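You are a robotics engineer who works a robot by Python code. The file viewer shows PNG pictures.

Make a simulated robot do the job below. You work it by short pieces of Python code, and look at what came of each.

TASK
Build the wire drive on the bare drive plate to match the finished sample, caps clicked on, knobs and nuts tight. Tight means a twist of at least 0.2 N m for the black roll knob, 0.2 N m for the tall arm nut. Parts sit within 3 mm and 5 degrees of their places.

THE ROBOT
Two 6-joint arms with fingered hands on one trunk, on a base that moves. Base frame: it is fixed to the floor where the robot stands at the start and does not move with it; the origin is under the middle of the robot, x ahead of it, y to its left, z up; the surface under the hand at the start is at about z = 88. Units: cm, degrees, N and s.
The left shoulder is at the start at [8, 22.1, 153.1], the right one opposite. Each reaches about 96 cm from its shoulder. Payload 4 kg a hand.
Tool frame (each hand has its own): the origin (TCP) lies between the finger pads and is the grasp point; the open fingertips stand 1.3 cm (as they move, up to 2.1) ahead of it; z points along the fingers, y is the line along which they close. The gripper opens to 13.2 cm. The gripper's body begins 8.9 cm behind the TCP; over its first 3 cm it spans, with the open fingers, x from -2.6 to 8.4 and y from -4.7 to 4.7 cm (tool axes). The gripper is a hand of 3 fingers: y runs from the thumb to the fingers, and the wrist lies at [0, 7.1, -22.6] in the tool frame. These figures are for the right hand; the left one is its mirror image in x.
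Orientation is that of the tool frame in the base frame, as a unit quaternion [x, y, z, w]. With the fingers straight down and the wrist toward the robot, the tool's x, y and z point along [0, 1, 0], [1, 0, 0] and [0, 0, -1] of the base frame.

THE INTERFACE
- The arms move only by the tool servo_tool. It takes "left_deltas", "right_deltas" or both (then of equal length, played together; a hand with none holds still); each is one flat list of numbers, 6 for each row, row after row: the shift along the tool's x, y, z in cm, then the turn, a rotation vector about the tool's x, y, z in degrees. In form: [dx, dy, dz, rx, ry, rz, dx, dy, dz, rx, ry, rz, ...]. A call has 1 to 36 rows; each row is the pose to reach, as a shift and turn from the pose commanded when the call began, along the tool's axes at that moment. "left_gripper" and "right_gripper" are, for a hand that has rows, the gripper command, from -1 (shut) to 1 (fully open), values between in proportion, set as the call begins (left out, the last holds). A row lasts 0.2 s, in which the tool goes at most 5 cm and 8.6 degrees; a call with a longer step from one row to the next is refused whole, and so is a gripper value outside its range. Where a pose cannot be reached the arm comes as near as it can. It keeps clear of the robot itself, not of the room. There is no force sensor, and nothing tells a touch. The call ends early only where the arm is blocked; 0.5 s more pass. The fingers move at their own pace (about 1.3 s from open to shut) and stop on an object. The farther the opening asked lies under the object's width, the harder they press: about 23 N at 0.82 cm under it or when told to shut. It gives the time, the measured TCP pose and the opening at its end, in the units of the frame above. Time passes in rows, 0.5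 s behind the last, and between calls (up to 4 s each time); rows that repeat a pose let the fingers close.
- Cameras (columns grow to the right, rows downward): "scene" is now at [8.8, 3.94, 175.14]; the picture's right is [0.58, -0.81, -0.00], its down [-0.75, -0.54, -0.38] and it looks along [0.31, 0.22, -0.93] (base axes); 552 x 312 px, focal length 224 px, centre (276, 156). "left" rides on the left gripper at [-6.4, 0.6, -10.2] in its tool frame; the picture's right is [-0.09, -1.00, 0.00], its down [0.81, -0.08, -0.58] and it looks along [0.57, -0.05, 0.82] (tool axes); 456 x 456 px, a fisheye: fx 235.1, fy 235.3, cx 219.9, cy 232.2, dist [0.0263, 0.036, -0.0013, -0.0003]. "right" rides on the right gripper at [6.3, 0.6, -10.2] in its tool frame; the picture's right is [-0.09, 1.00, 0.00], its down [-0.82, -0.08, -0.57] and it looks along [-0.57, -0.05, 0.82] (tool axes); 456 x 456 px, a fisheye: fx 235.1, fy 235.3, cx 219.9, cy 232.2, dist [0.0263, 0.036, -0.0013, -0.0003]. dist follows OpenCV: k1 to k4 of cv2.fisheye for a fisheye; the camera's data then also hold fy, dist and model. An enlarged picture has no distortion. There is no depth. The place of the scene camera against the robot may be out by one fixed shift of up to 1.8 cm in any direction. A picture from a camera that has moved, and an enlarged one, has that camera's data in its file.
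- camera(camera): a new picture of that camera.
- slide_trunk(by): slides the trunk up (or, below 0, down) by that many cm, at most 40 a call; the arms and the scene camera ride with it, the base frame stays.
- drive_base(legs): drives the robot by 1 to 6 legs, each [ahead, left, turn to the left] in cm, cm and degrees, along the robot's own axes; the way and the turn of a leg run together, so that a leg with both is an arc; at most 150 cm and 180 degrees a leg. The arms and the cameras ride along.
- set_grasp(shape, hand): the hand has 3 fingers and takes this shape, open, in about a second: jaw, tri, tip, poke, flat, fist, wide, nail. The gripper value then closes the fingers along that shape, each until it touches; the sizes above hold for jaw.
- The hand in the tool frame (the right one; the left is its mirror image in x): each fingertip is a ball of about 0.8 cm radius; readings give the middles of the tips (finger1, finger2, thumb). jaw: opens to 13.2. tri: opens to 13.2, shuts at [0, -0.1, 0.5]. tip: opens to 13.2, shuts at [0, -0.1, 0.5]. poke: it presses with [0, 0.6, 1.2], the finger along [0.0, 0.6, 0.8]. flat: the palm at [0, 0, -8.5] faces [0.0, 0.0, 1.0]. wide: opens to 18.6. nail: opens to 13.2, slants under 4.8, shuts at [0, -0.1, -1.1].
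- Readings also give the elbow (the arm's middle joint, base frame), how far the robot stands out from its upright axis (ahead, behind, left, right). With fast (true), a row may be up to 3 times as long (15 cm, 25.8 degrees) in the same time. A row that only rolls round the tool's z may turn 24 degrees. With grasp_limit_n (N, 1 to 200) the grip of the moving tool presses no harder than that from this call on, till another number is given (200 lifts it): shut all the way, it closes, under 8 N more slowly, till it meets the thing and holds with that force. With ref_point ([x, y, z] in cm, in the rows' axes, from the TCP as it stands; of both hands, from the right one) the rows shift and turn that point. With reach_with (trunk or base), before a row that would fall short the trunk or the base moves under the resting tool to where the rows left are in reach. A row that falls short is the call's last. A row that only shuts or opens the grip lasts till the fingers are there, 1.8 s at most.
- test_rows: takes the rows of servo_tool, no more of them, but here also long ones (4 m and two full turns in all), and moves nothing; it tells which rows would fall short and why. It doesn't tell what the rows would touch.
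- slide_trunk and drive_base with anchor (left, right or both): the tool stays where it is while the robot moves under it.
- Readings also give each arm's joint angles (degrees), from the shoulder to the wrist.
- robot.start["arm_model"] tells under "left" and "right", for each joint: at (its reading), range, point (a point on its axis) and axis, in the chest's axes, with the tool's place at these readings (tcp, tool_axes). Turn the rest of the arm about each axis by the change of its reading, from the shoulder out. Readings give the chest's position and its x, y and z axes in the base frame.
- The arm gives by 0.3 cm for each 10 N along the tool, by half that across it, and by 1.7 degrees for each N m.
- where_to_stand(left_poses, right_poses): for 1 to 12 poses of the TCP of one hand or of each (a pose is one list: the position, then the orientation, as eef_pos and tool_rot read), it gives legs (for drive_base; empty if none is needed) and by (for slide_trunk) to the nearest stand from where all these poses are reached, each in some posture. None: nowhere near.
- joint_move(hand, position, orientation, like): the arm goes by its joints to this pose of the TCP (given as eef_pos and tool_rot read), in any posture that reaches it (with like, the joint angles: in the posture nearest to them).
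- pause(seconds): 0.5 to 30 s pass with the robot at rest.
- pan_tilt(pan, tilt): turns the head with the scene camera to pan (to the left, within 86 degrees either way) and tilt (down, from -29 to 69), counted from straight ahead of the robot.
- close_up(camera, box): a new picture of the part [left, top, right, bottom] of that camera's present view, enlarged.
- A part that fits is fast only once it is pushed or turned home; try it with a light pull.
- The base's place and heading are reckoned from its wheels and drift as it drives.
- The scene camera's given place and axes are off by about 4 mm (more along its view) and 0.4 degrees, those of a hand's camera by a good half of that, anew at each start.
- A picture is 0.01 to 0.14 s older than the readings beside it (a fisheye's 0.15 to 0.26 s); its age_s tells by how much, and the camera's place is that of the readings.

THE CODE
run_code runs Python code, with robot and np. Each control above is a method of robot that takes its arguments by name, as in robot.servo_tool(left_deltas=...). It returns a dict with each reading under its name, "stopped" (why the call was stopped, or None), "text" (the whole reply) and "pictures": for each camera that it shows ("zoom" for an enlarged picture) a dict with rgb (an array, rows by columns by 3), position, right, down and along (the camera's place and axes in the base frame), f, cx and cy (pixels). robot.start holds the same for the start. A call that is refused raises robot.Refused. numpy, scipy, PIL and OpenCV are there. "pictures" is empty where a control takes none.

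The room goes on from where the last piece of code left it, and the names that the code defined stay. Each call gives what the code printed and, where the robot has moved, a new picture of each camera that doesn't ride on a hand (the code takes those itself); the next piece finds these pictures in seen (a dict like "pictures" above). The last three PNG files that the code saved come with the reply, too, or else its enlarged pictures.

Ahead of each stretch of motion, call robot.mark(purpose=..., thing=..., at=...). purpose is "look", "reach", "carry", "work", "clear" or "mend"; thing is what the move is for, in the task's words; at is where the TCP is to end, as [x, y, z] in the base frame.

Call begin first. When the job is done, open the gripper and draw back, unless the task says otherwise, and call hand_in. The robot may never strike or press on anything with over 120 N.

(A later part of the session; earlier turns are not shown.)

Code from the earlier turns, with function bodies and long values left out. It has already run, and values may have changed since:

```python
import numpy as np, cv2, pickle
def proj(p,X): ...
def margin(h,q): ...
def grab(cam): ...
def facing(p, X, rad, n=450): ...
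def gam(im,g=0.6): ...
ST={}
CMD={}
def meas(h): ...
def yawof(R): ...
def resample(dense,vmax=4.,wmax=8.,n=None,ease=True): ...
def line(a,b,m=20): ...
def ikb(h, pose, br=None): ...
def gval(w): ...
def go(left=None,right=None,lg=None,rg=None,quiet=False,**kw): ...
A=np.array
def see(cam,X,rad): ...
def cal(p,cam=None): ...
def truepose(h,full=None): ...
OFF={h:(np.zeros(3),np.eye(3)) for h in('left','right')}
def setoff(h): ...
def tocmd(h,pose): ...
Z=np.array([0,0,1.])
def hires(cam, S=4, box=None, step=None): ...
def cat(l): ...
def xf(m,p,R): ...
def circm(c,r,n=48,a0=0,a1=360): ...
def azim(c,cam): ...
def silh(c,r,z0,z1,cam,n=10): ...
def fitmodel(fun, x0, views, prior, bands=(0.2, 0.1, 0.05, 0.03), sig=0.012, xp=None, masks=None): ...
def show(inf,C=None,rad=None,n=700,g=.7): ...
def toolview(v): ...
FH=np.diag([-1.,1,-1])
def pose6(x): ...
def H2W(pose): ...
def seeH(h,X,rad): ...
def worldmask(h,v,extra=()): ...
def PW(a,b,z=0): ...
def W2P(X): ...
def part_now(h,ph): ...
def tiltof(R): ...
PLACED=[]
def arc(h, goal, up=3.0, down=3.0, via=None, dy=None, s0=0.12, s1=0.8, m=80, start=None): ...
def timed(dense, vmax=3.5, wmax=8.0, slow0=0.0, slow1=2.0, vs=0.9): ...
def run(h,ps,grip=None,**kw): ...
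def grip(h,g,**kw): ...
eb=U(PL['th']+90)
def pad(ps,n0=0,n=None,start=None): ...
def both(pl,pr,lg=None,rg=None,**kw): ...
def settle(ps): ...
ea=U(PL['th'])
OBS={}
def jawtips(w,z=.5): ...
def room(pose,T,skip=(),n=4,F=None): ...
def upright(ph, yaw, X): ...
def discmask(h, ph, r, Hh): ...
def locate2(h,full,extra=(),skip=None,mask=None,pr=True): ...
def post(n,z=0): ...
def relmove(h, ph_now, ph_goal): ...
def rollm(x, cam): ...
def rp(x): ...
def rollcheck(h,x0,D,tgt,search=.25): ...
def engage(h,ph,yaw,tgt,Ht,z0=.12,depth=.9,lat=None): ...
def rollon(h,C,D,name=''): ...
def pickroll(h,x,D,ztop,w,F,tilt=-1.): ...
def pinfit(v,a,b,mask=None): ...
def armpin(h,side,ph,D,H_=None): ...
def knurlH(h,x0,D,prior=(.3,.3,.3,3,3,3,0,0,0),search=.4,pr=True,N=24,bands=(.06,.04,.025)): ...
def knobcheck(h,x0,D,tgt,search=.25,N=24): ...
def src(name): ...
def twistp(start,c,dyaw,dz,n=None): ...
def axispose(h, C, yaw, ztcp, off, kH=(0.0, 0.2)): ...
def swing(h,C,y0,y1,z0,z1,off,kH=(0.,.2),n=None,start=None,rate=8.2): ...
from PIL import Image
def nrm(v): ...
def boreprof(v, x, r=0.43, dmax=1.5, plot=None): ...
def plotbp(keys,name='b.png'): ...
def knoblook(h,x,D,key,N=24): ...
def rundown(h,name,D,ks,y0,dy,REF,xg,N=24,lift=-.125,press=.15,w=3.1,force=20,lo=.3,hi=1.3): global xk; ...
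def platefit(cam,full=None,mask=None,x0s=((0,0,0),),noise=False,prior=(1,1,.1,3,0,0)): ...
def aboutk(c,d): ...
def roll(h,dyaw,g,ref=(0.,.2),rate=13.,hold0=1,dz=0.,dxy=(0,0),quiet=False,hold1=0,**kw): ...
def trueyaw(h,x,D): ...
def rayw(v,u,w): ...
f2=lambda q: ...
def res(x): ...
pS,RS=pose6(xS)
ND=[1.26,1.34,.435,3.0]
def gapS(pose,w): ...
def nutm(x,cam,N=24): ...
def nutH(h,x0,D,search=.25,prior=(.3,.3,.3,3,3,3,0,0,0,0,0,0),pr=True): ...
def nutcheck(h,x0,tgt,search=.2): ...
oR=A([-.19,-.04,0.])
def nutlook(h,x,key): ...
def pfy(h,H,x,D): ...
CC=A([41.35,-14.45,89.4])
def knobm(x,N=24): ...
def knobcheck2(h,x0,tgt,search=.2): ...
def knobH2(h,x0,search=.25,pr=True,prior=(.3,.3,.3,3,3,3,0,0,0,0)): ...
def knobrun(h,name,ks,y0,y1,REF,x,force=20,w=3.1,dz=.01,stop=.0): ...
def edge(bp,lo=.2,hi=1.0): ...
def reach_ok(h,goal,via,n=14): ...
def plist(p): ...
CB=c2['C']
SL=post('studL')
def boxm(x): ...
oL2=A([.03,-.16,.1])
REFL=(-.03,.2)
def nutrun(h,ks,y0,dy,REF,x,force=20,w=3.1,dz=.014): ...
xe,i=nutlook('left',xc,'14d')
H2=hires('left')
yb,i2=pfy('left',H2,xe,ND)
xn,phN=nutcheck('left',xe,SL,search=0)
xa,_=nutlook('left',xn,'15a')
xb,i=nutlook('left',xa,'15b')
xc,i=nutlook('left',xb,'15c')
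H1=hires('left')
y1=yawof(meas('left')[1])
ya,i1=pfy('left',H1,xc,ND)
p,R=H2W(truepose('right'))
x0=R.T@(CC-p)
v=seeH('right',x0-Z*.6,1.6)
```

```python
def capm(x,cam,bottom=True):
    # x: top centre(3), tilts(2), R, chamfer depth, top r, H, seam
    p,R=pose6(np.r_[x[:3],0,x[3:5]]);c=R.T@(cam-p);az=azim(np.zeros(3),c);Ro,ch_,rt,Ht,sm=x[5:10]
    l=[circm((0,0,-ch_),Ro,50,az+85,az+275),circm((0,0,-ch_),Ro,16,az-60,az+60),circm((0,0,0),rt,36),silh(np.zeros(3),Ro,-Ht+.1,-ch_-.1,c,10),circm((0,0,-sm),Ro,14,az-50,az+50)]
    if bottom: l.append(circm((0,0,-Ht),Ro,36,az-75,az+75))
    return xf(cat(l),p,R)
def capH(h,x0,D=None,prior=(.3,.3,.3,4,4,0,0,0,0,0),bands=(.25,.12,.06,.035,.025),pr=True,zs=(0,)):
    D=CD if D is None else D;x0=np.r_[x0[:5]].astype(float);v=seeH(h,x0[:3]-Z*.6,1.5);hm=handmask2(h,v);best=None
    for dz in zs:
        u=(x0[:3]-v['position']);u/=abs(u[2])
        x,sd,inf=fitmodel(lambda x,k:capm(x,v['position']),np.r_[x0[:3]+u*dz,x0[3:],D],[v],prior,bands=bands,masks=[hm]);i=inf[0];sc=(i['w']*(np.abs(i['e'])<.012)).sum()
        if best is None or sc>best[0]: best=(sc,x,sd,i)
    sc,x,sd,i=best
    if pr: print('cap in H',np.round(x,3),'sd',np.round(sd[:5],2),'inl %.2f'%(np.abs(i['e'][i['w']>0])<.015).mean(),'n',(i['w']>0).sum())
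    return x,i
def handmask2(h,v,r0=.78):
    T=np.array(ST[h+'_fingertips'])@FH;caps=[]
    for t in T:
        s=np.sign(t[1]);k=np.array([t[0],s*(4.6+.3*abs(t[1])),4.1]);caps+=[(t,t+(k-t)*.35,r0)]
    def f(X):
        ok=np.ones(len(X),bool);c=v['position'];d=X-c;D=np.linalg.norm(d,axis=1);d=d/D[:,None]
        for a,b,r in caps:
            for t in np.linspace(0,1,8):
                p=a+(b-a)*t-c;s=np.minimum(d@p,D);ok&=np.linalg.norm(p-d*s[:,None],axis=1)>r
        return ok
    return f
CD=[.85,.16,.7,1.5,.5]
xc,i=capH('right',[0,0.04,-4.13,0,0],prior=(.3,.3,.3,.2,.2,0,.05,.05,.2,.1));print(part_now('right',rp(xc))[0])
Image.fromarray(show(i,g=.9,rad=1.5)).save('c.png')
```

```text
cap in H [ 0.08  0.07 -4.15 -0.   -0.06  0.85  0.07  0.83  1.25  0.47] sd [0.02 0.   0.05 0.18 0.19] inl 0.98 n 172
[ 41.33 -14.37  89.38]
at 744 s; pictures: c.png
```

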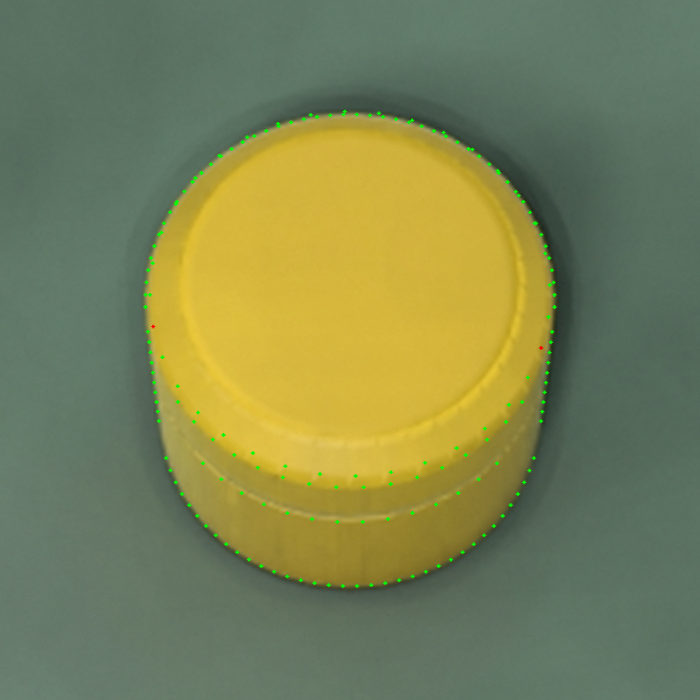

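```python
def capm(x,cam):
    p,R=pose6(np.r_[x[:3],0,x[3:5]]);c=R.T@(cam-p);az=azim(np.zeros(3),c);Ro,ch_,rt,Ht,sm=x[5:10]
    l=[circm((0,0,-ch_),Ro,50,az+90,az+270),silh(np.zeros(3),Ro,-Ht+.1,-ch_-.1,c,12),circm((0,0,-sm),Ro,14,az-50,az+50),circm((0,0,-Ht),Ro,36,az-75,az+75)]
    return xf(cat(l),p,R)
CD=[.85,.15,.7,1.33,.55]
xc,i=capH('right',[0.08,0.07,-4.1,0,0],prior=(.3,.3,.3,.2,.2,0,0,0,.2,.1),bands=(.1,.05,.03,.025));print(part_now('right',rp(xc))[0]);CD=[.85,.15,.7,round(xc[8],3),round(xc[9],3)]
APR2=PW(3.24,1.82,3.33);APL2=PW(-3.3,1.85,3.33);PIN=post('pinion')
for h,P_,nm,yws,skip in(('right',APR2,'R',(105,112,120,130,215),('apinR',)),('left',APL2,'L',(165,255,262,268,272),('apinL',)),('right',APL2,'L',(108,112,120,130),('apinL',)),('left',PIN,'pin',(190,202,214),('pinion','pin_hub')),('right',PIN,'pin',(190,202,214),('pinion','pin_hub'))):
    for yw in yws:
        ps_=axispose(h,P_,yw,P_[2]+.55+.2,A([0,0,0]),kH=(0,.25))
        print(h,nm,yw,round(margin(h,ikb(h,ps_))),room(ps_,jawtips(.75),skip=skip,n=2),room(ps_,jawtips(1.7),skip=skip,n=2))
print(OBS['pin_hub'])
```

```text
cap in H [ 0.1   0.07 -4.11  0.01 -0.01  0.85  0.15  0.7   1.35  0.57] sd [0.03 0.01 0.06 0.18 0.2 ] inl 1.00 n 124
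[ 41.34 -14.34  89.42]
right R 105 11 [(0.06, 'prollR'), (0.72, 'blueR')] [(0.09, 'prollR'), (0.82, 'nutR')]
right R 112 15 [(0.06, 'prollR'), (0.62, 'blueR')] [(0.09, 'prollR'), (0.74, 'blueR')]
right R 120 19 [(0.06, 'prollR'), (0.51, 'knobR')] [(0.09, 'prollR'), (0.59, 'blueR')]
right R 130 25 [(0.06, 'prollR'), (0.32, 'knobR')] [(0.1, 'prollR'), (0.35, 'knobR')]
right R 215 -7 [(-0.64, 'knobR'), (0.06, 'prollR')] [(-0.86, 'knobR'), (0.01, 'rollR')]
left L 165 2 [(-0.66, 'knobL'), (0.06, 'prollL')] [(-0.86, 'knobL'), (0.06, 'blueL')]
left L 255 15 [(-0.28, 'knobL'), (0.06, 'prollL')] [(-0.29, 'knobL'), (0.07, 'blueL')]
left L 262 11 [(-0.04, 'knobL'), (0.06, 'prollL')] [(-0.01, 'knobL'), (0.08, 'prollL')]
left L 268 8 [(0.06, 'prollL'), (0.16, 'knobL')] [(0.08, 'prollL'), (0.19, 'knobL')]
left L 272 6 [(0.06, 'prollL'), (0.28, 'knobL')] [(0.08, 'prollL'), (0.3, 'knobL')]
right L 108 10 [(0.06, 'prollL'), (0.67, 'blueL')] [(0.1, 'prollL'), (0.65, 'nutL')]
right L 112 12 [(0.06, 'prollL'), (0.62, 'blueL')] [(0.1, 'prollL'), (0.74, 'blueL')]
right L 120 16 [(0.06, 'prollL'), (0.52, 'knobL')] [(0.1, 'prollL'), (0.53, 'nutL')]
right L 130 21 [(0.06, 'prollL'), (0.32, 'knobL')] [(0.1, 'prollL'), (0.34, 'knobL')]
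left pin 190 47 [(0.49, 'blueR'), (0.59, 'blueL')] [(0.39, 'blueR'), (0.67, 'knobR')]
left pin 202 43 [(0.73, 'blueL'), (0.74, 'blueR')] [(0.72, 'blueL'), (0.73, 'blueR')]
left pin 214 35 [(0.48, 'blueL'), (0.57, 'knobL')] [(0.38, 'blueL'), (0.64, 'knobL')]
right pin 190 37 [(0.49, 'blueR'), (0.59, 'blueL')] [(0.39, 'blueR'), (0.67, 'knobR')]
right pin 202 21 [(0.73, 'blueL'), (0.74, 'blueR')] [(0.72, 'blueL'), (0.73, 'blueR')]
right pin 214 3 [(0.48, 'blueL'), (0.57, 'knobL')] [(0.38, 'blueL'), (0.64, 'knobL')]
('c', 0, -3.915, 0.8, 1, 2.02)
at 744 s; pictures: 3157_zoom.png
```

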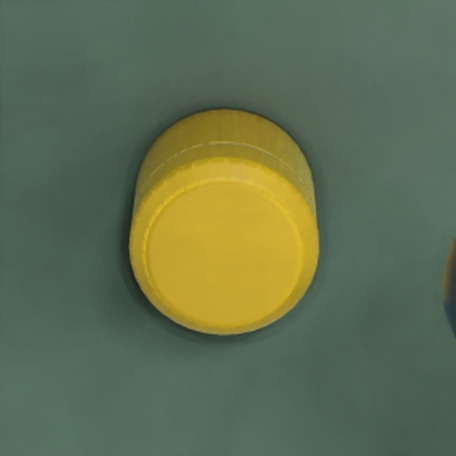

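```python
go(left=[CMD['left']],lg=gval(3.2))
gl=axispose('left',CB,215,92.,A([0,-.15,.1]),kH=(0,.25))
pl_=settle(timed(arc('left',gl,up=2.8,down=1.5,via=[[28,18,96.]]),vmax=3.,slow0=1.,slow1=.6))
gr=relmove('right',rp(np.r_[xc[:3],0,0]),rp([0,.25,-.45,-2,0]))
pr_=settle(timed(line(CMD['right'],gr),vs=.6,slow1=2.5))
print([room((p+oL2,R),jawtips(3.2),n=1) for p,R in pl_[:6]],len(pl_),len(pr_))
robot.mark(purpose="reach",thing="yellow cap",at=list(map(float,gr[0]-Z*.25)))
both(pl_,pad(pr_,n0=max(0,len(pl_)-len(pr_)),start=CMD['right']),rg=gval(2.3))
grab('right');xc,i=capH('right',[0,.25,-.45,-2,0],zs=(0,-.2,.2))
grab('left');xb,i2=capH('left',[0,.25,-2.7,0,0],zs=(0,-.2,.2),prior=(.4,.4,.4,1,1,0,0,0,0,0),bands=(.45,.25,.12,.06,.035,.025))
Image.fromarray(np.hstack([show(i,g=.9,rad=1.8),show(i2,g=.9,rad=1.8)])).save('c.png')
```

```text
left t 745.1 pos [34.34 13.66 93.58] yaw 180.2 err [ 0.09 -0.29  0.08] rot err [-0.16  0.16  0.16] w 3.45 q [-19, -18, 0, 105, -16, -50, -155] chest z 158.44
[[(0.46, 'nutL')], [(1.16, 'nutL')], [(1.12, 'nutL')], [(1.95, 'nutL')], [(4.2, 'nutL')], [(6.25, 'plate')]] 12 8
rows 12 gap 15.8 margins 15 24
left t 747.7 pos [21.22 23.65 92.07] yaw 215.2 err [ 0.06 -0.19  0.17] rot err [0.   0.26 0.23] w 3.34 q [-11, -37, 0, 113, -36, -53, -118] chest z 158.64
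right t 747.7 pos [ 41.51 -14.37  89.88] yaw 170.2 err [-0.24 -0.03 -0.05] rot err [ 0.4  -0.    0.18] w 2.4 q [-15, -5, 0, 88, -19, -49, -147] chest z 158.64
cap in H [-0.09  0.2  -0.57 -1.61  0.42  0.85  0.15  0.7   1.35  0.57] sd [0.02 0.01 0.03 0.5  0.68] inl 1.00 n 124
cap in H [ 0.08  0.46 -2.88 -0.02 -0.17  0.85  0.15  0.7   1.35  0.57] sd [0.02 0.01 0.04 0.43 0.58] inl 1.00 n 124
at 748 s; pictures: scene, c.png
```

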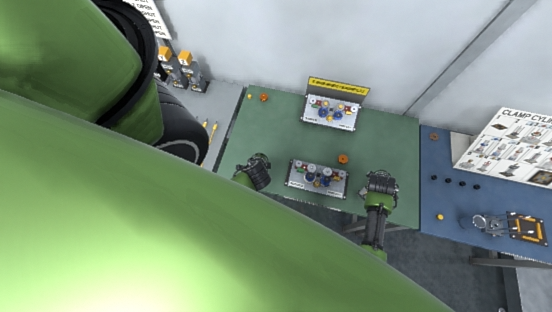

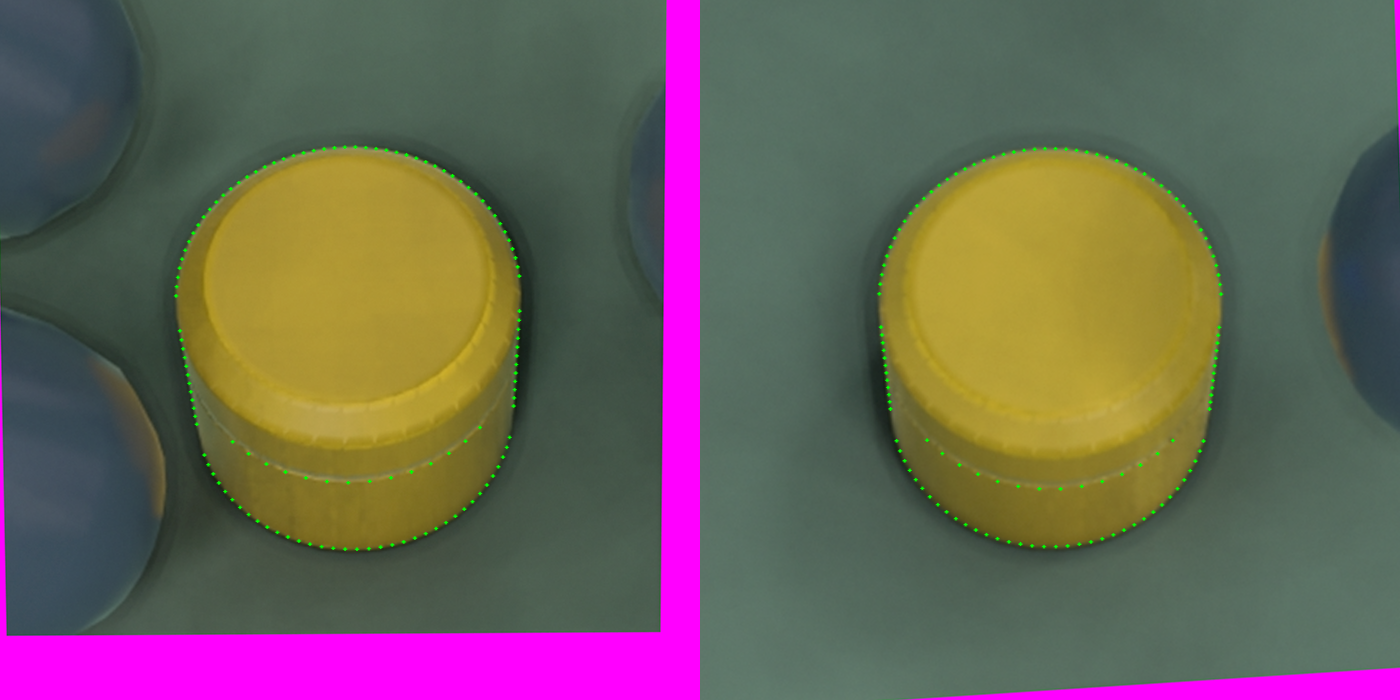

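```python
gr=relmove('right',rp(np.r_[xc[:3],0,0]),rp([0,.25,-.18,0,0]))
gl=relmove('left',rp(np.r_[xb[:3],0,0]),rp([0,.22,-.48,-2,0]))
mid=(gl[0]+Z*1.4,gl[1]);pl_=settle(timed(line(CMD['left'],mid,10)+line(mid,gl,10)[1:],vs=.6,slow1=2.5))
both(pl_,resample(line(CMD['right'],gr),n=3)+[gr],lg=gval(2.3))
grab('right');xc,i=capH('right',[0,.25,-.2,-2,0],zs=(0,-.15,.15))
grab('left');xb,i2=capH('left',[0,.22,-.5,-2,0],zs=(0,-.2,.2))
if xc[2]>-.3 and abs(xc[0])<.16 and abs(xc[1]-.25)<.2:
    grip('right',-1,grasp_limit_n=7)
    grab('right');xc,i=capH('right',xc,zs=(0,-.15,.15))
Image.fromarray(np.hstack([show(i,g=.9,rad=1.8),show(i2,g=.9,rad=1.8)])).save('c.png')
```

```text
rows 7 gap 27.8 margins 30 25
left t 749.3 pos [20.91 23.68 89.5 ] yaw 215.2 err [-0.02 -0.1   0.  ] rot err [0.2  0.02 0.23] w 2.27 q [-10, -35, 0, 109, -35, -50, -118] chest z 158.64
right t 749.3 pos [ 41.61 -14.52  89.42] yaw 170.2 err [-0.16 -0.08 -0.12] rot err [ 0.4  -0.    0.18] w 2.4 q [-15, -5, 0, 87, -20, -48, -147] chest z 158.64
cap in H [-0.02  0.24 -0.09 -1.87  0.72  0.85  0.15  0.7   1.35  0.57] sd [0.02 0.01 0.03 0.51 0.67] inl 1.00 n 124
cap in H [-0.08  0.16 -0.43 -1.73 -0.61  0.85  0.15  0.7   1.35  0.57] sd [0.02 0.01 0.03 0.5  0.67] inl 1.00 n 124
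right t 750.5 pos [ 41.6  -14.52  89.39] yaw 170.2 err [-0.17 -0.08 -0.15] rot err [ 0.4  -0.    0.18] w 0.9 q [-15, -5, 0, 87, -20, -48, -147] chest z 158.63
   tips [[1.21, 1.2, 0.53], [-1.13, 1.17, 0.48], [-0.05, -1.19, 0.35]]
cap in H [ 0.01  0.15 -0.05 -2.67  1.27  0.85  0.15  0.7   1.35  0.57] sd [0.03 0.01 0.04 1.01 0.94] inl 0.99 n 69
at 751 s; pictures: scene, c.png
```

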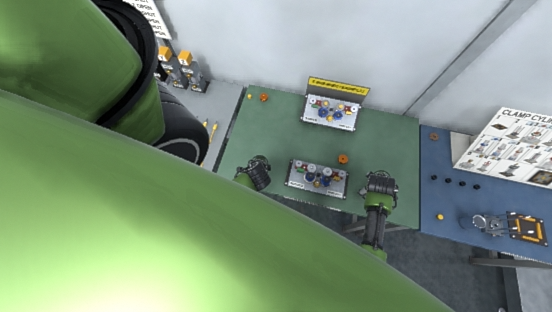

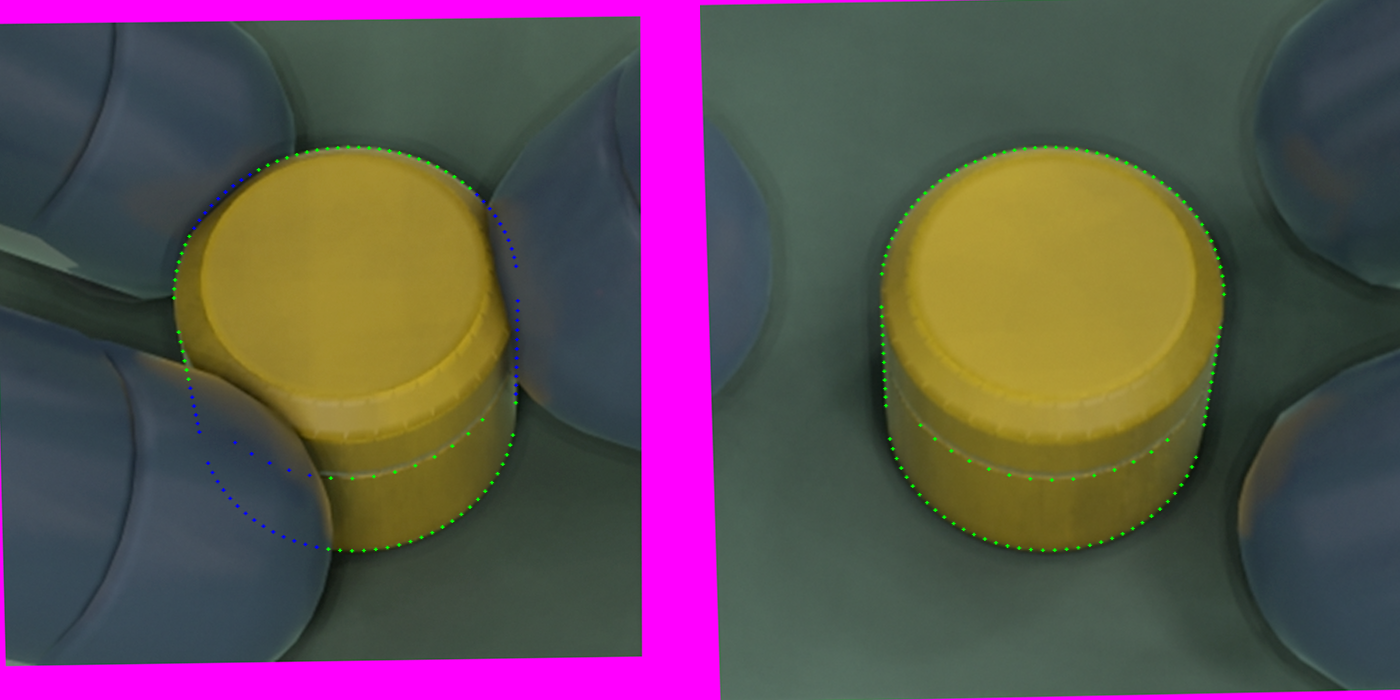

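```python
CH=1.38
def capcheck(h,x0,tgt,zs=(0,),pic='c.png'):
    Hh=hires(h);x,ib=capH(h,x0,zs=zs);ph=rp(x)
    il=locate2(h,Hh,mask=discmask(h,ph,.95,CH));setoff(h)
    p,R=part_now(h,ph);print('bottom',W2P(p-R[:,2]*CH)-W2P(tgt),'top',W2P(p)-W2P(tgt)*[1,1,0],'tilt',tiltof(R))
    Image.fromarray(np.hstack([show(il,g=.8),show(ib,g=.9,rad=2.2)])).save(pic);return x,ph
phC=rp(xc);OFF['right']=(A([-.2,-.08,.02]),np.eye(3))
gr=tocmd('right',upright(phC,114,APR2+Z*(CH+1.2)))
pr_=settle(timed(arc('right',gr,up=4.,down=.6,via=[[41,-9,96.6],[39.5,-1,96.6]]),vmax=3.,slow0=1.,slow1=.6))
gl=relmove('left',rp(np.r_[xb[:3],0,0]),rp([0,.22,-.1,0,0]))
print([room((p+oR,R),ST['right_fingertips'],n=1) for p,R in pr_[3:]])
robot.mark(purpose="carry",thing="yellow cap",at=list(map(float,gr[0]-Z*2.)))
both(resample(line(CMD['left'],gl),n=3)+[gl],pr_)
grab('right');xc,phC=capcheck('right',xc,APR2,zs=(0,-.15,.15))
grab('left');xb,i2=capH('left',[0,.22,-.1,-2,0],zs=(0,-.2,.2))
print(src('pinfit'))
```

```text
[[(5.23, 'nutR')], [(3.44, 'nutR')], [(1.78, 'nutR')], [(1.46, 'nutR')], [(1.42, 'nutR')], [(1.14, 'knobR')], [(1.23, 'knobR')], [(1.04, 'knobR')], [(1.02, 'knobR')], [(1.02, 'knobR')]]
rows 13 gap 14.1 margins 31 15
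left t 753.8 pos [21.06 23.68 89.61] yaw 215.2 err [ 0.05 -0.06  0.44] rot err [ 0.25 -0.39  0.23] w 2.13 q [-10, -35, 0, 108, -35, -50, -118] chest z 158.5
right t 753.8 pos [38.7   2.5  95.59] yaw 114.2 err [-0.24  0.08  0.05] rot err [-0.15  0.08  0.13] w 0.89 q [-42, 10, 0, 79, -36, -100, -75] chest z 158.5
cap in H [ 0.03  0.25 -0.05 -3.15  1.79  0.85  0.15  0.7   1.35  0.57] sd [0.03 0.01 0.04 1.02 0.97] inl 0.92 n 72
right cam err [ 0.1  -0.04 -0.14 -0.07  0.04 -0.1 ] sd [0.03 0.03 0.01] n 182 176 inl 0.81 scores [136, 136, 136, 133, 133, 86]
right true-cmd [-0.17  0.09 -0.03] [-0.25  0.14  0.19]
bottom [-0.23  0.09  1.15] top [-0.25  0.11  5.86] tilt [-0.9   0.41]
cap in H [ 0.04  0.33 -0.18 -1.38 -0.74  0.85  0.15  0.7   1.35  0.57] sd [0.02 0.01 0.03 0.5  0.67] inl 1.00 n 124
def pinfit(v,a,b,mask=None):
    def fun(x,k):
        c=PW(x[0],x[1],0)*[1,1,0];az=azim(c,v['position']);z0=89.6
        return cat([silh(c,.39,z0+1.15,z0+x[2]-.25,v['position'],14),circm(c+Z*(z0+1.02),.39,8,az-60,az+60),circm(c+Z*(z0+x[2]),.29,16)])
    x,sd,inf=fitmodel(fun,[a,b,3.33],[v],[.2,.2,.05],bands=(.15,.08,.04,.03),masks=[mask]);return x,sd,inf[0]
at 754 s; pictures: scene, c.png
```

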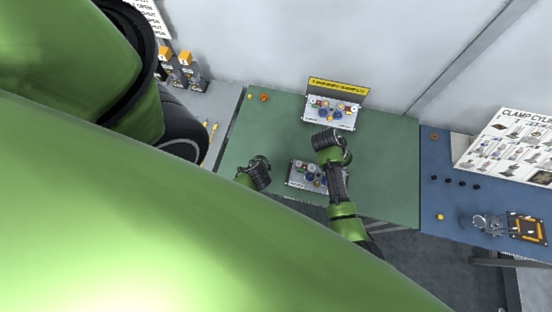

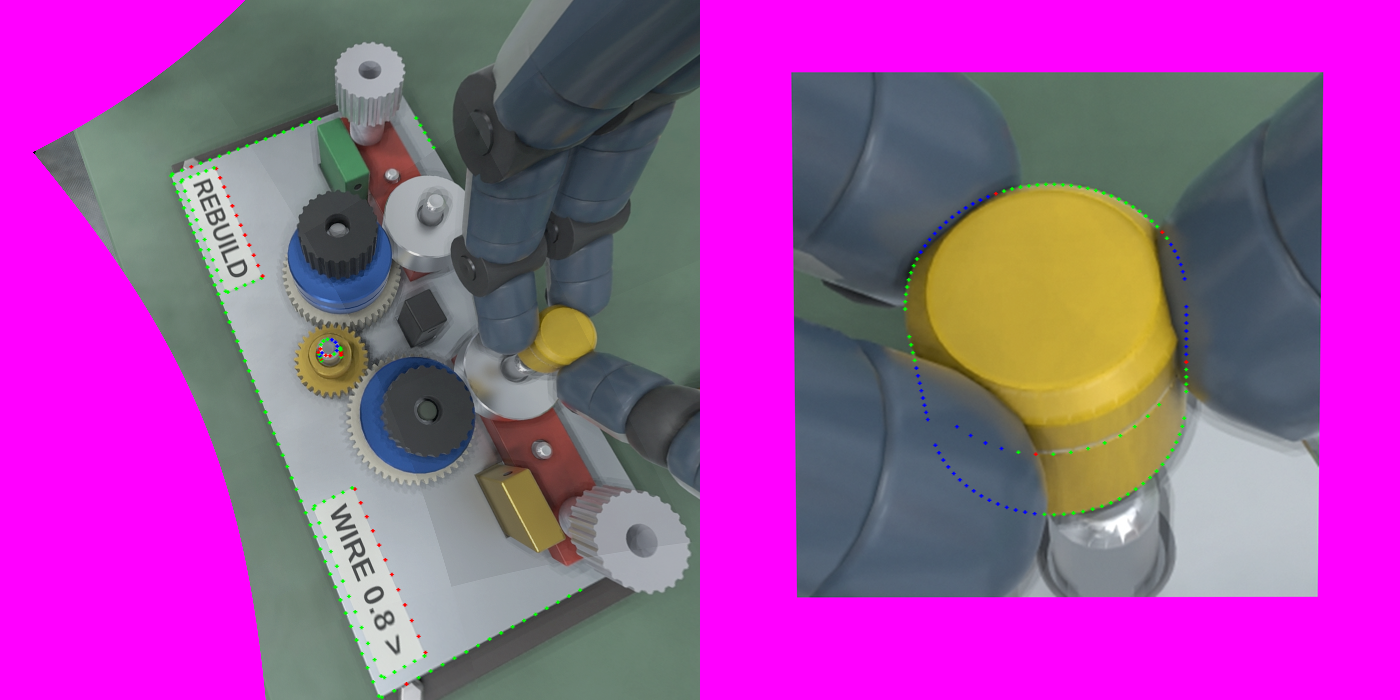

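```python
def pinfit2(h,P_,zb,ph,roll=True):
    v=see(h,P_-Z*.8,2.3 if roll else 1.4);hm=worldmask(h,v);dm=discmask(h,ph,.92,CH) if ph is not None else (lambda X,v:True);z0=89.6
    def fun(x,k):
        c=PW(x[0],x[1],0)*[1,1,0];az=azim(c,v['position']);c2=PW(x[2],x[3],0)*[1,1,0]
        l=[silh(c,.39,z0+zb+.08,P_[2]-.25,v['position'],14),circm(c2+Z*(z0+zb),.52,16,az-80,az+80)]
        if roll: l.append(circm(c2+Z*(z0+zb-.06),1.8,70,az+60,az+300))
        return cat(l)
    a,b,_=W2P(P_);vv=toolview(v);hm2=handmask2(h,vv,.95);p,R=H2W(truepose(h))
    x,sd,inf=fitmodel(lambda x,k:fun(np.r_[x,x],k),[a,b],[v],[.15,.15],bands=(.12,.07,.04,.03),masks=[lambda X:hm2((X-p)@R)&dm(X,v)]);i=inf[0]
    print('pin',np.round(x,3),np.round(sd,3),'inl %.2f'%(np.abs(i['e'][i['w']>0])<.02).mean(),(i['w']>0).sum());return PW(x[0],x[1],P_[2]-89.6),i
P_,ip=pinfit2('right',APR2,2.39,phC)
grip('left',-1,grasp_limit_n=7)
grab('left');xb,i2=capH('left',xb,zs=(0,-.15,.15))
Image.fromarray(np.hstack([show(ip,g=.9),show(i2,g=.9,rad=1.8)])).save('c.png')
```

```text
pin [3.29 1.81] [0.01 0.01] inl 0.89 44
left t 755.0 pos [21.25 23.53 89.4 ] yaw 215.1 err [ 0.24 -0.21  0.23] rot err [ 0.19 -0.49  0.13] w 0.96 q [-9, -35, 0, 108, -35, -50, -118] chest z 158.46
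   tips [[-1.16, 1.14, 0.48], [1.17, 1.01, 0.53], [0.01, -1.25, 0.36]]
cap in H [ 0.01  0.15 -0.1  -2.17 -1.28  0.85  0.15  0.7   1.35  0.57] sd [0.03 0.01 0.04 0.96 0.92] inl 1.00 n 67
at 755 s; pictures: scene, c.png
```

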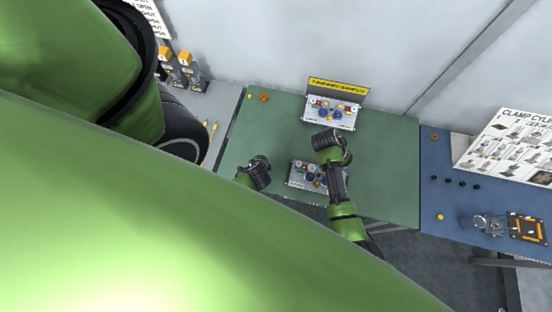

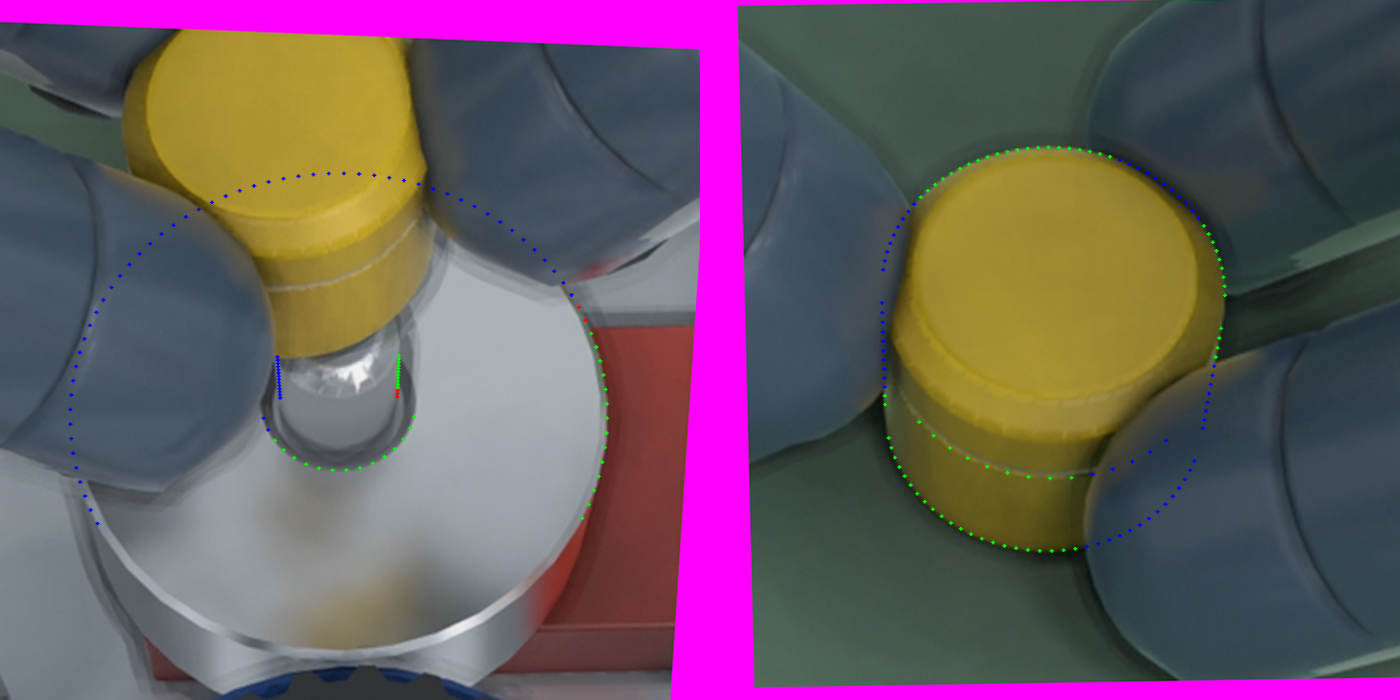

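```python
APR2=P_
g=tocmd('right',upright(phC,114.2,APR2+Z*(CH+.28)))
p=CMD['right'][0];mid=(g[0]+Z*.45,g[1])
run('right',[mid,(g[0]+Z*.1,g[1]),g,g])
grab('right');xc,phC=capcheck('right',xc,APR2,zs=(0,-.1,.1))
```

```text
right t 756.1 pos [38.67  2.05 94.62] yaw 114.3 err [-0.26 -0.05 -0.04] rot err [0.08 0.14 0.26] w 0.89 q [-41, 9, 0, 79, -36, -98, -74] chest z 158.46
   rows 4 tips [[1.21, 1.2, 0.53], [-1.13, 1.17, 0.48], [0.02, -1.34, 0.42]]
cap in H [ 0.03  0.25 -0.05 -3.16  1.69  0.85  0.15  0.7   1.35  0.57] sd [0.03 0.01 0.04 1.   0.97] inl 0.94 n 72
right cam err [ 0.06  0.    0.03 -0.06  0.06 -0.09] sd [0.03 0.02 0.01] n 178 172 inl 0.79 scores [133, 132, 132, 130, 113, 102]
right true-cmd [-0.19  0.03  0.01] [-0.08  0.13  0.23]
bottom [ 0.05 -0.05  0.32] top [ 0.05 -0.05  5.03] tilt [ 0.2 -0.1]
at 756 s; pictures: scene, c.png
```

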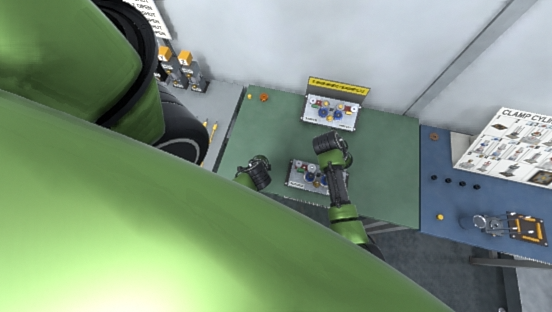

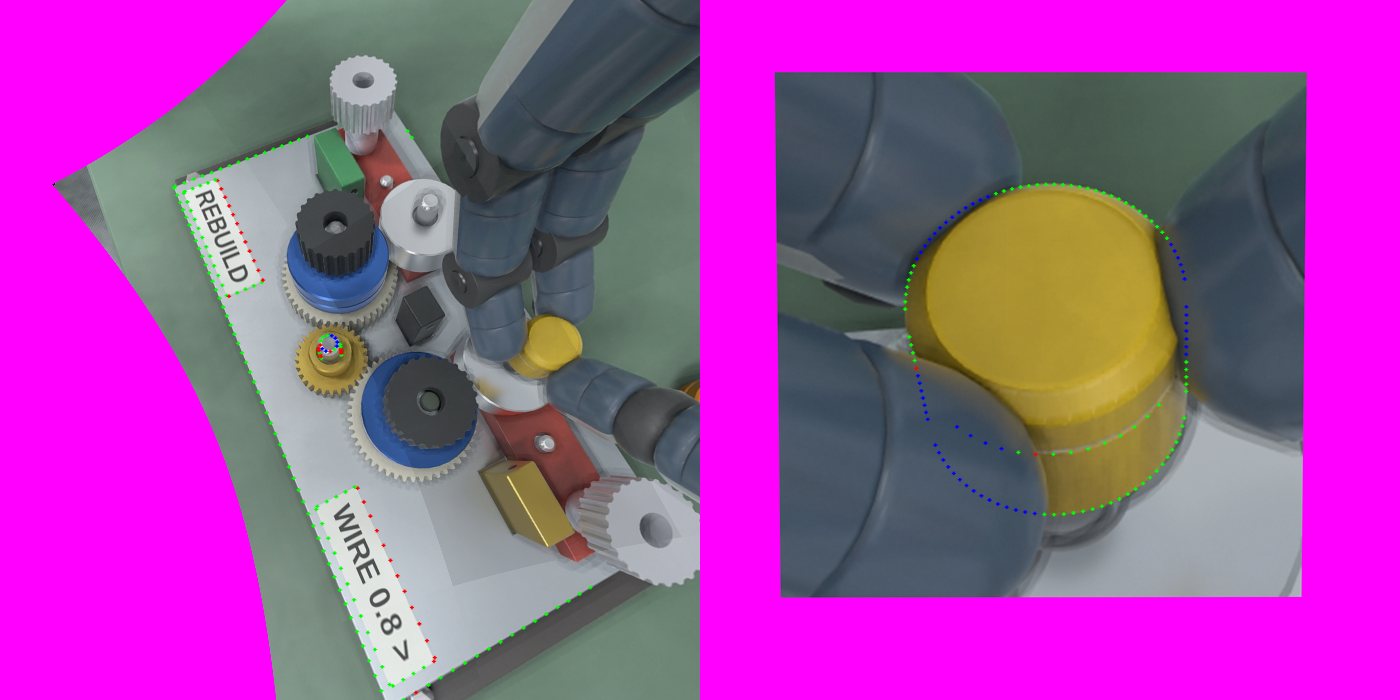

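```python
p,R=CMD['right'];p1=p-ea*.035+eb*.035-Z*.12
run('right',[(p1,R)]+[(p1-Z*d,R) for d in(.18,.38,.56,.56)])
grab('right');xc,phC=capcheck('right',xc,APR2,zs=(0,-.1,.1))
```

```text
right t 757.2 pos [38.75  2.24 93.95] yaw 114.4 err [-0.2   0.09 -0.03] rot err [0.11 0.03 0.37] w 0.89 q [-41, 10, 0, 78, -36, -96, -74] chest z 158.46
   rows 5 tips [[1.21, 1.2, 0.53], [-1.13, 1.17, 0.48], [0.02, -1.34, 0.42]]
cap in H [ 0.03  0.24 -0.05 -2.83  1.16  0.85  0.15  0.7   1.35  0.57] sd [0.03 0.01 0.04 0.99 0.98] inl 0.89 n 73
right cam err [-0.02 -0.13 -0.02 -0.08  0.12 -0.07] sd [0.03 0.02 0.01] n 177 175 inl 0.77 scores [131, 131, 131, 131, 130, 98]
right true-cmd [-0.18  0.01  0.09] [-0.1   0.11  0.23]
bottom [ 0.02  0.   -0.28] top [ 0.03 -0.01  4.43] tilt [ 0.71 -0.46]
at 757 s; pictures: scene, c.png
```

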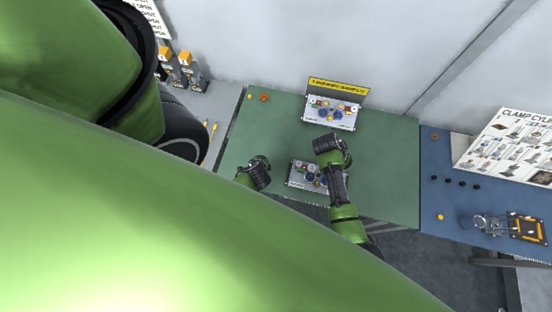

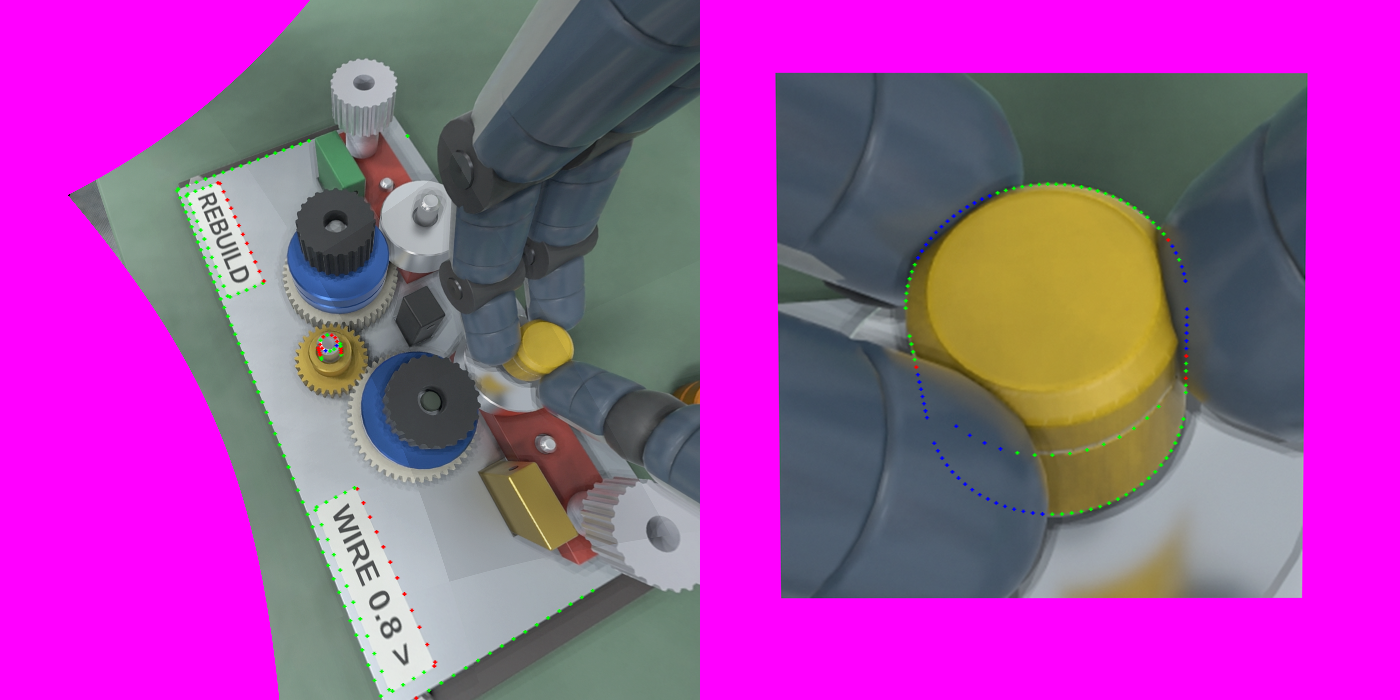

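```python
p,R=CMD['right']
robot.mark(purpose="work",thing="yellow cap",at=list(map(float,p-Z*.8)))
run('right',[(p,R)]+[(p-Z*d,R) for d in(.2,.4,.55,.55)],-1,grasp_limit_n=15)
grab('right');xc,phC=capcheck('right',xc,APR2,zs=(0,-.1,.1,-.2))
```

```text
right t 758.3 pos [38.76  2.27 93.61] yaw 114.4 err [-0.19  0.12  0.18] rot err [0.11 0.03 0.37] w 0.96 q [-41, 10, 0, 77, -36, -96, -73] chest z 158.46
   rows 5 tips [[1.25, 1.03, 0.56], [-1.23, 0.98, 0.56], [0.0, -1.15, 0.38]]
cap in H [-0.04  0.25  0.15 -3.27  3.99  0.85  0.15  0.7   1.35  0.57] sd [0.03 0.01 0.05 1.4  1.15] inl 0.80 n 69
right cam err [-0.04 -0.05  0.11 -0.08  0.12 -0.1 ] sd [0.03 0.02 0.01] n 177 175 inl 0.78 scores [131, 131, 131, 131, 114, 105]
right true-cmd [-0.21  0.07  0.2 ] [-0.15  0.16  0.22]
bottom [-0.03 -0.14 -0.52] top [-0.03 -0.09  4.19] tilt [-0.92  1.99]
at 758 s; pictures: scene, c.png
```

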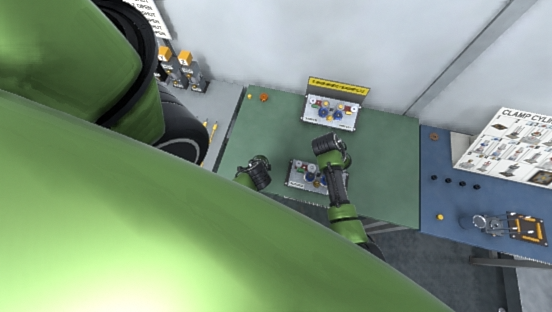

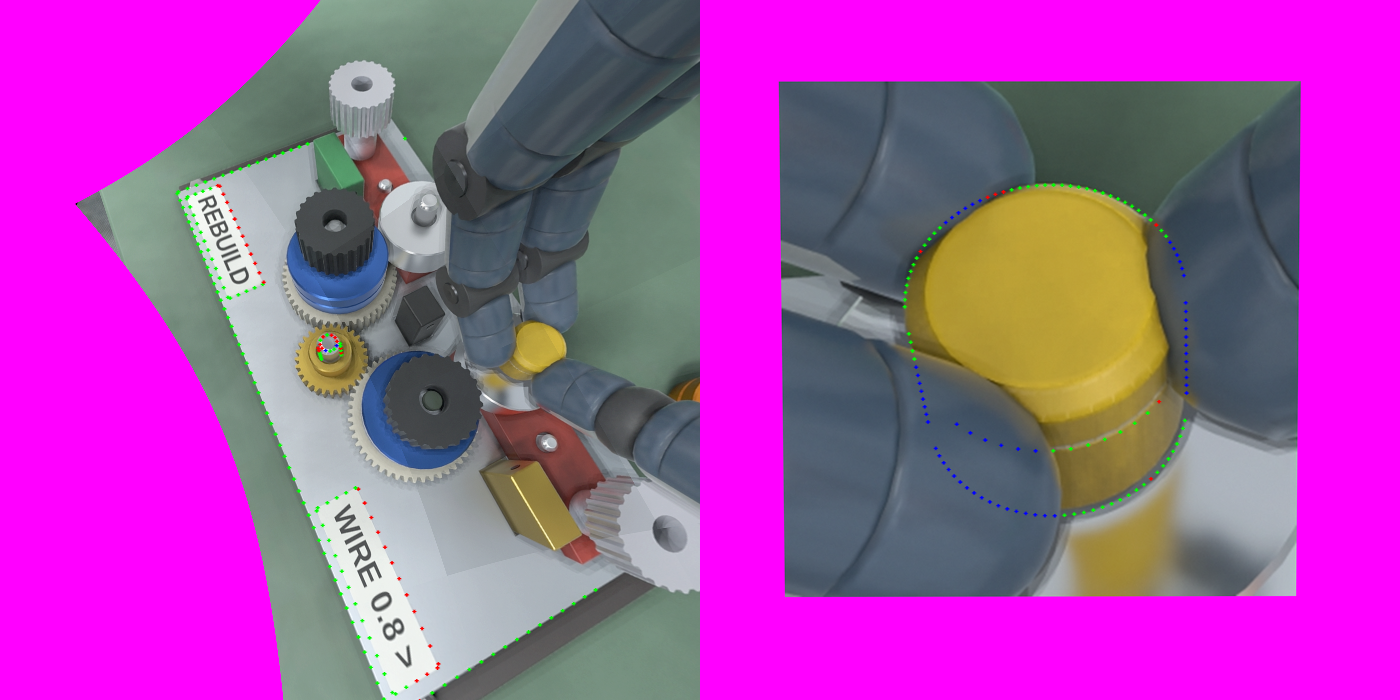

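```python
def capon(h,P_,z0,pr=True,xy=.025):
    C=A([P_[0],P_[1],89.6+z0]);v=see(h,C-Z*.6,1.5);vv=toolview(v);hm2=handmask2(h,vv,.88);p,R=H2W(truepose(h));best=None
    def fun(x,k):
        c=v['position']-x[:3];az=azim(np.zeros(3),c)
        return xf(cat([circm((0,0,-.15),.85,50,az+85,az+275),circm((0,0,-.57),.85,20,az-60,az+60),circm((0,0,-.16),.85,14,az-45,az+45),silh(np.zeros(3),.85,-1.2,-.25,c,8)]),x[:3],np.eye(3))
    for dz in(0,-.12,.12,-.24,.24):
        x,sd,inf=fitmodel(fun,C+Z*dz,[v],(xy,xy,.3),bands=(.07,.045,.03,.025),masks=[lambda X:hm2((X-p)@R)]);i=inf[0];sc=(i['w']*(np.abs(i['e'])<.012)).sum()
        if best is None or sc>best[0]: best=(sc,x,sd,i)
    sc,x,sd,i=best
    if pr: print('cap top',np.round(W2P(x)-W2P(P_)*[1,1,0],3),'sd',np.round(sd,3),'inl %.2f'%(np.abs(i['e'][i['w']>0])<.015).mean(),'in H',np.round((x-p)@R,2),'TCP z %.2f'%(p[2]-89.6))
    return x,i
x,i=capon('right',APR2,4.05)
Image.fromarray(show(i,g=.9,rad=1.6)).save('c.png')
```

```text
cap top [-0.04 -0.01  4.05] sd [0.02 0.01 0.03] inl 0.93 in H [0.05 0.25 0.01] TCP z 4.03
at 758 s; pictures: c.png
```

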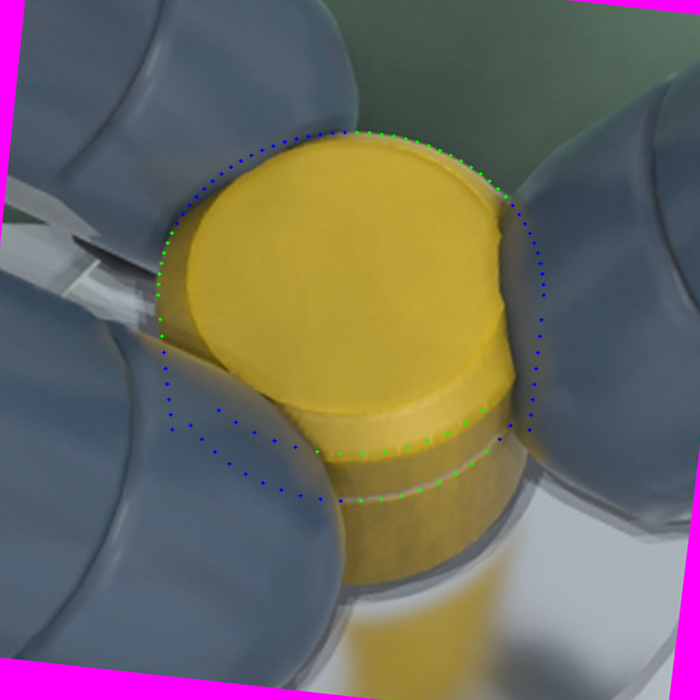

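```python
def capstate(h,P_,z0):
    Hh=hires(h);p,R=H2W(truepose(h));ph=(R.T@(A([P_[0],P_[1],89.6+z0])-p),np.eye(3))
    il=locate2(h,Hh,mask=discmask(h,ph,.95,CH),pr=False);setoff(h);x,i=capon(h,P_,z0);return x,i
p,R=CMD['right']
run('right',[(p-Z*d,R) for d in(.18,.35,.35)])
x,i=capstate('right',APR2,3.95)
Image.fromarray(show(i,g=.9,rad=1.9)).save('c.png')
```

```text
right t 759.1 pos [38.72  2.16 93.34] yaw 114.4 err [-0.23  0.01  0.26] rot err [-0.01  0.    0.36] w 0.98 q [-41, 10, 0, 77, -36, -96, -73] chest z 158.53
   rows 3 tips [[1.13, 1.05, 0.32], [-1.23, 0.98, 0.56], [0.0, -1.15, 0.38]]
right true-cmd [-0.21  0.06  0.36] [-0.05  0.08  0.23]
cap top [-0.04 -0.    3.94] sd [0.02 0.01 0.03] inl 0.82 in H [0.05 0.27 0.08] TCP z 3.84
at 759 s; pictures: scene, c.png
```

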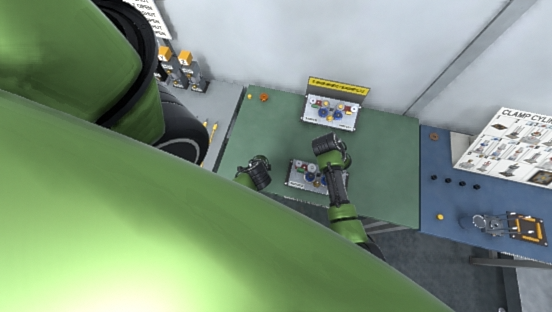

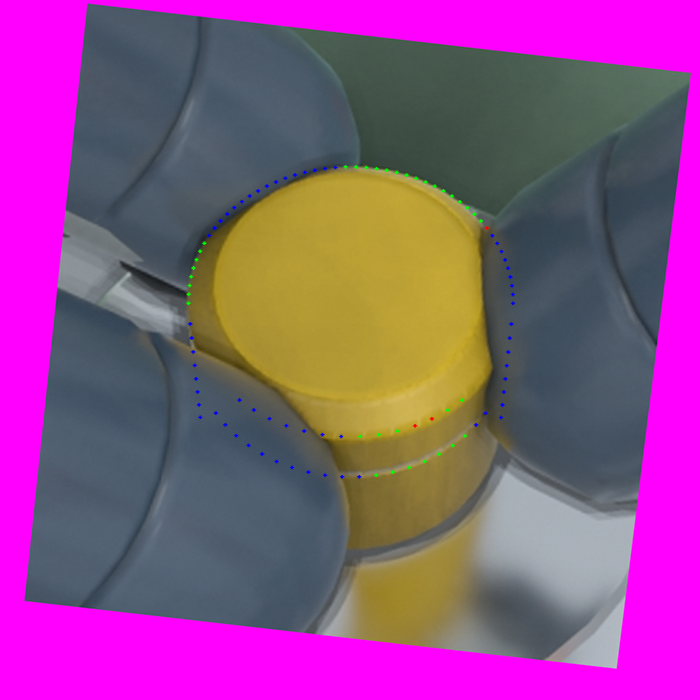

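```python
ims=[]
for h in('right','left'):
    grab(h);Hh=hires(h,box=[0,0,456,456]);v=cal(Hh);C=pS+RS@A([0,-1,2.])
    ims.append(gam(facing(v,C,13,700),.8))
Image.fromarray(np.hstack(ims)).save('c.png')
```

```text
at 759 s; pictures: c.png
```

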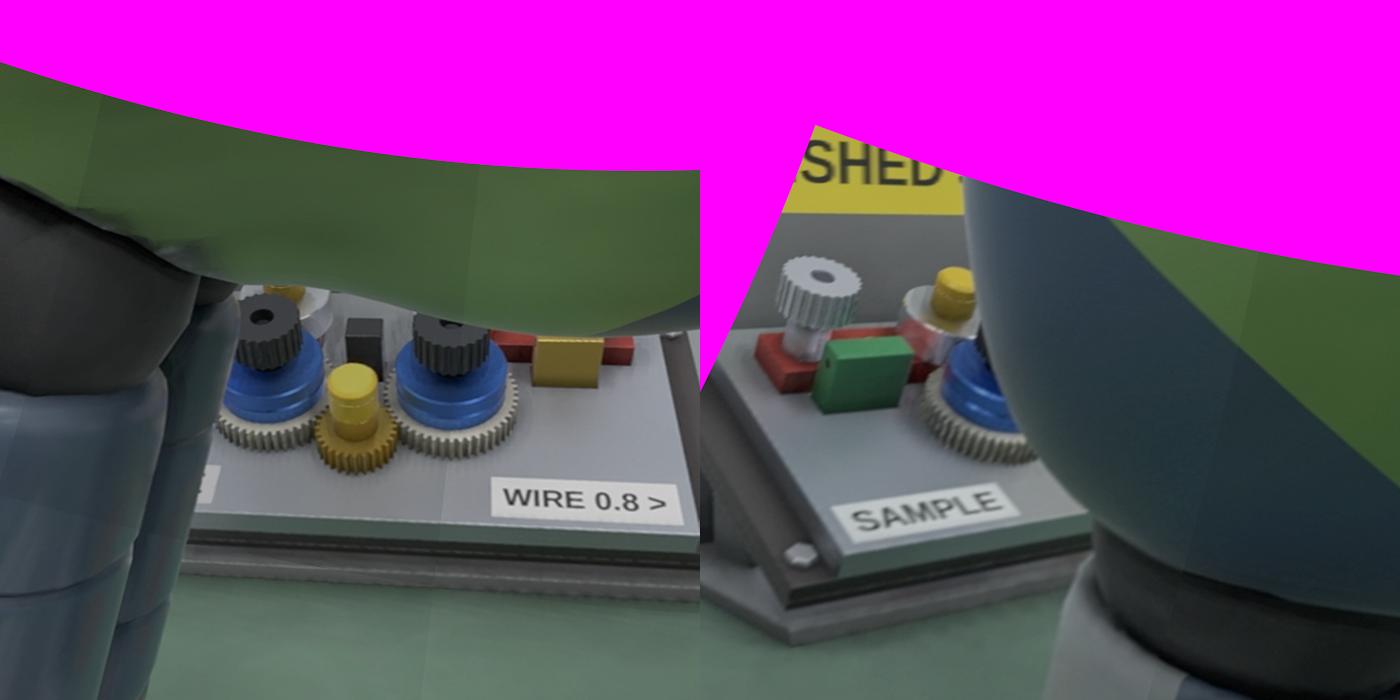

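```python
def sw(a,b,z): return pS+RS@A([a,b,z])
grab('left');vL=see('left',sw(-3.3,1.85,2.8),2.6);grab('right');vR=see('right',sw(0,-3.915,2.),2.4)
fL=facing(vL,sw(-3.3,1.85,2.8),2.6,700);fR=facing(vR,sw(0,-3.915,2.),2.4,700)
Image.fromarray(np.hstack([gam(fL,.8),gam(fR,.8)])).save('c.png')
for f,C in((fL,sw(-3.3,1.85,2.8)),(fR,sw(0,-3.915,2.))):
    u=f['position']-C;print(np.linalg.norm(u),np.degrees(np.arccos(u@RS[:,2]/np.linalg.norm(u))),proj(f,A([C,C+RS[:,2]])))
```

```text
46.76488982290298 61.53069368979915 [[349.5  349.5 ]
 [383.33 235.01]]
32.40412070688795 44.61004884344929 [[349.5  349.5 ]
 [335.56 245.87]]
at 759 s; pictures: c.png
```

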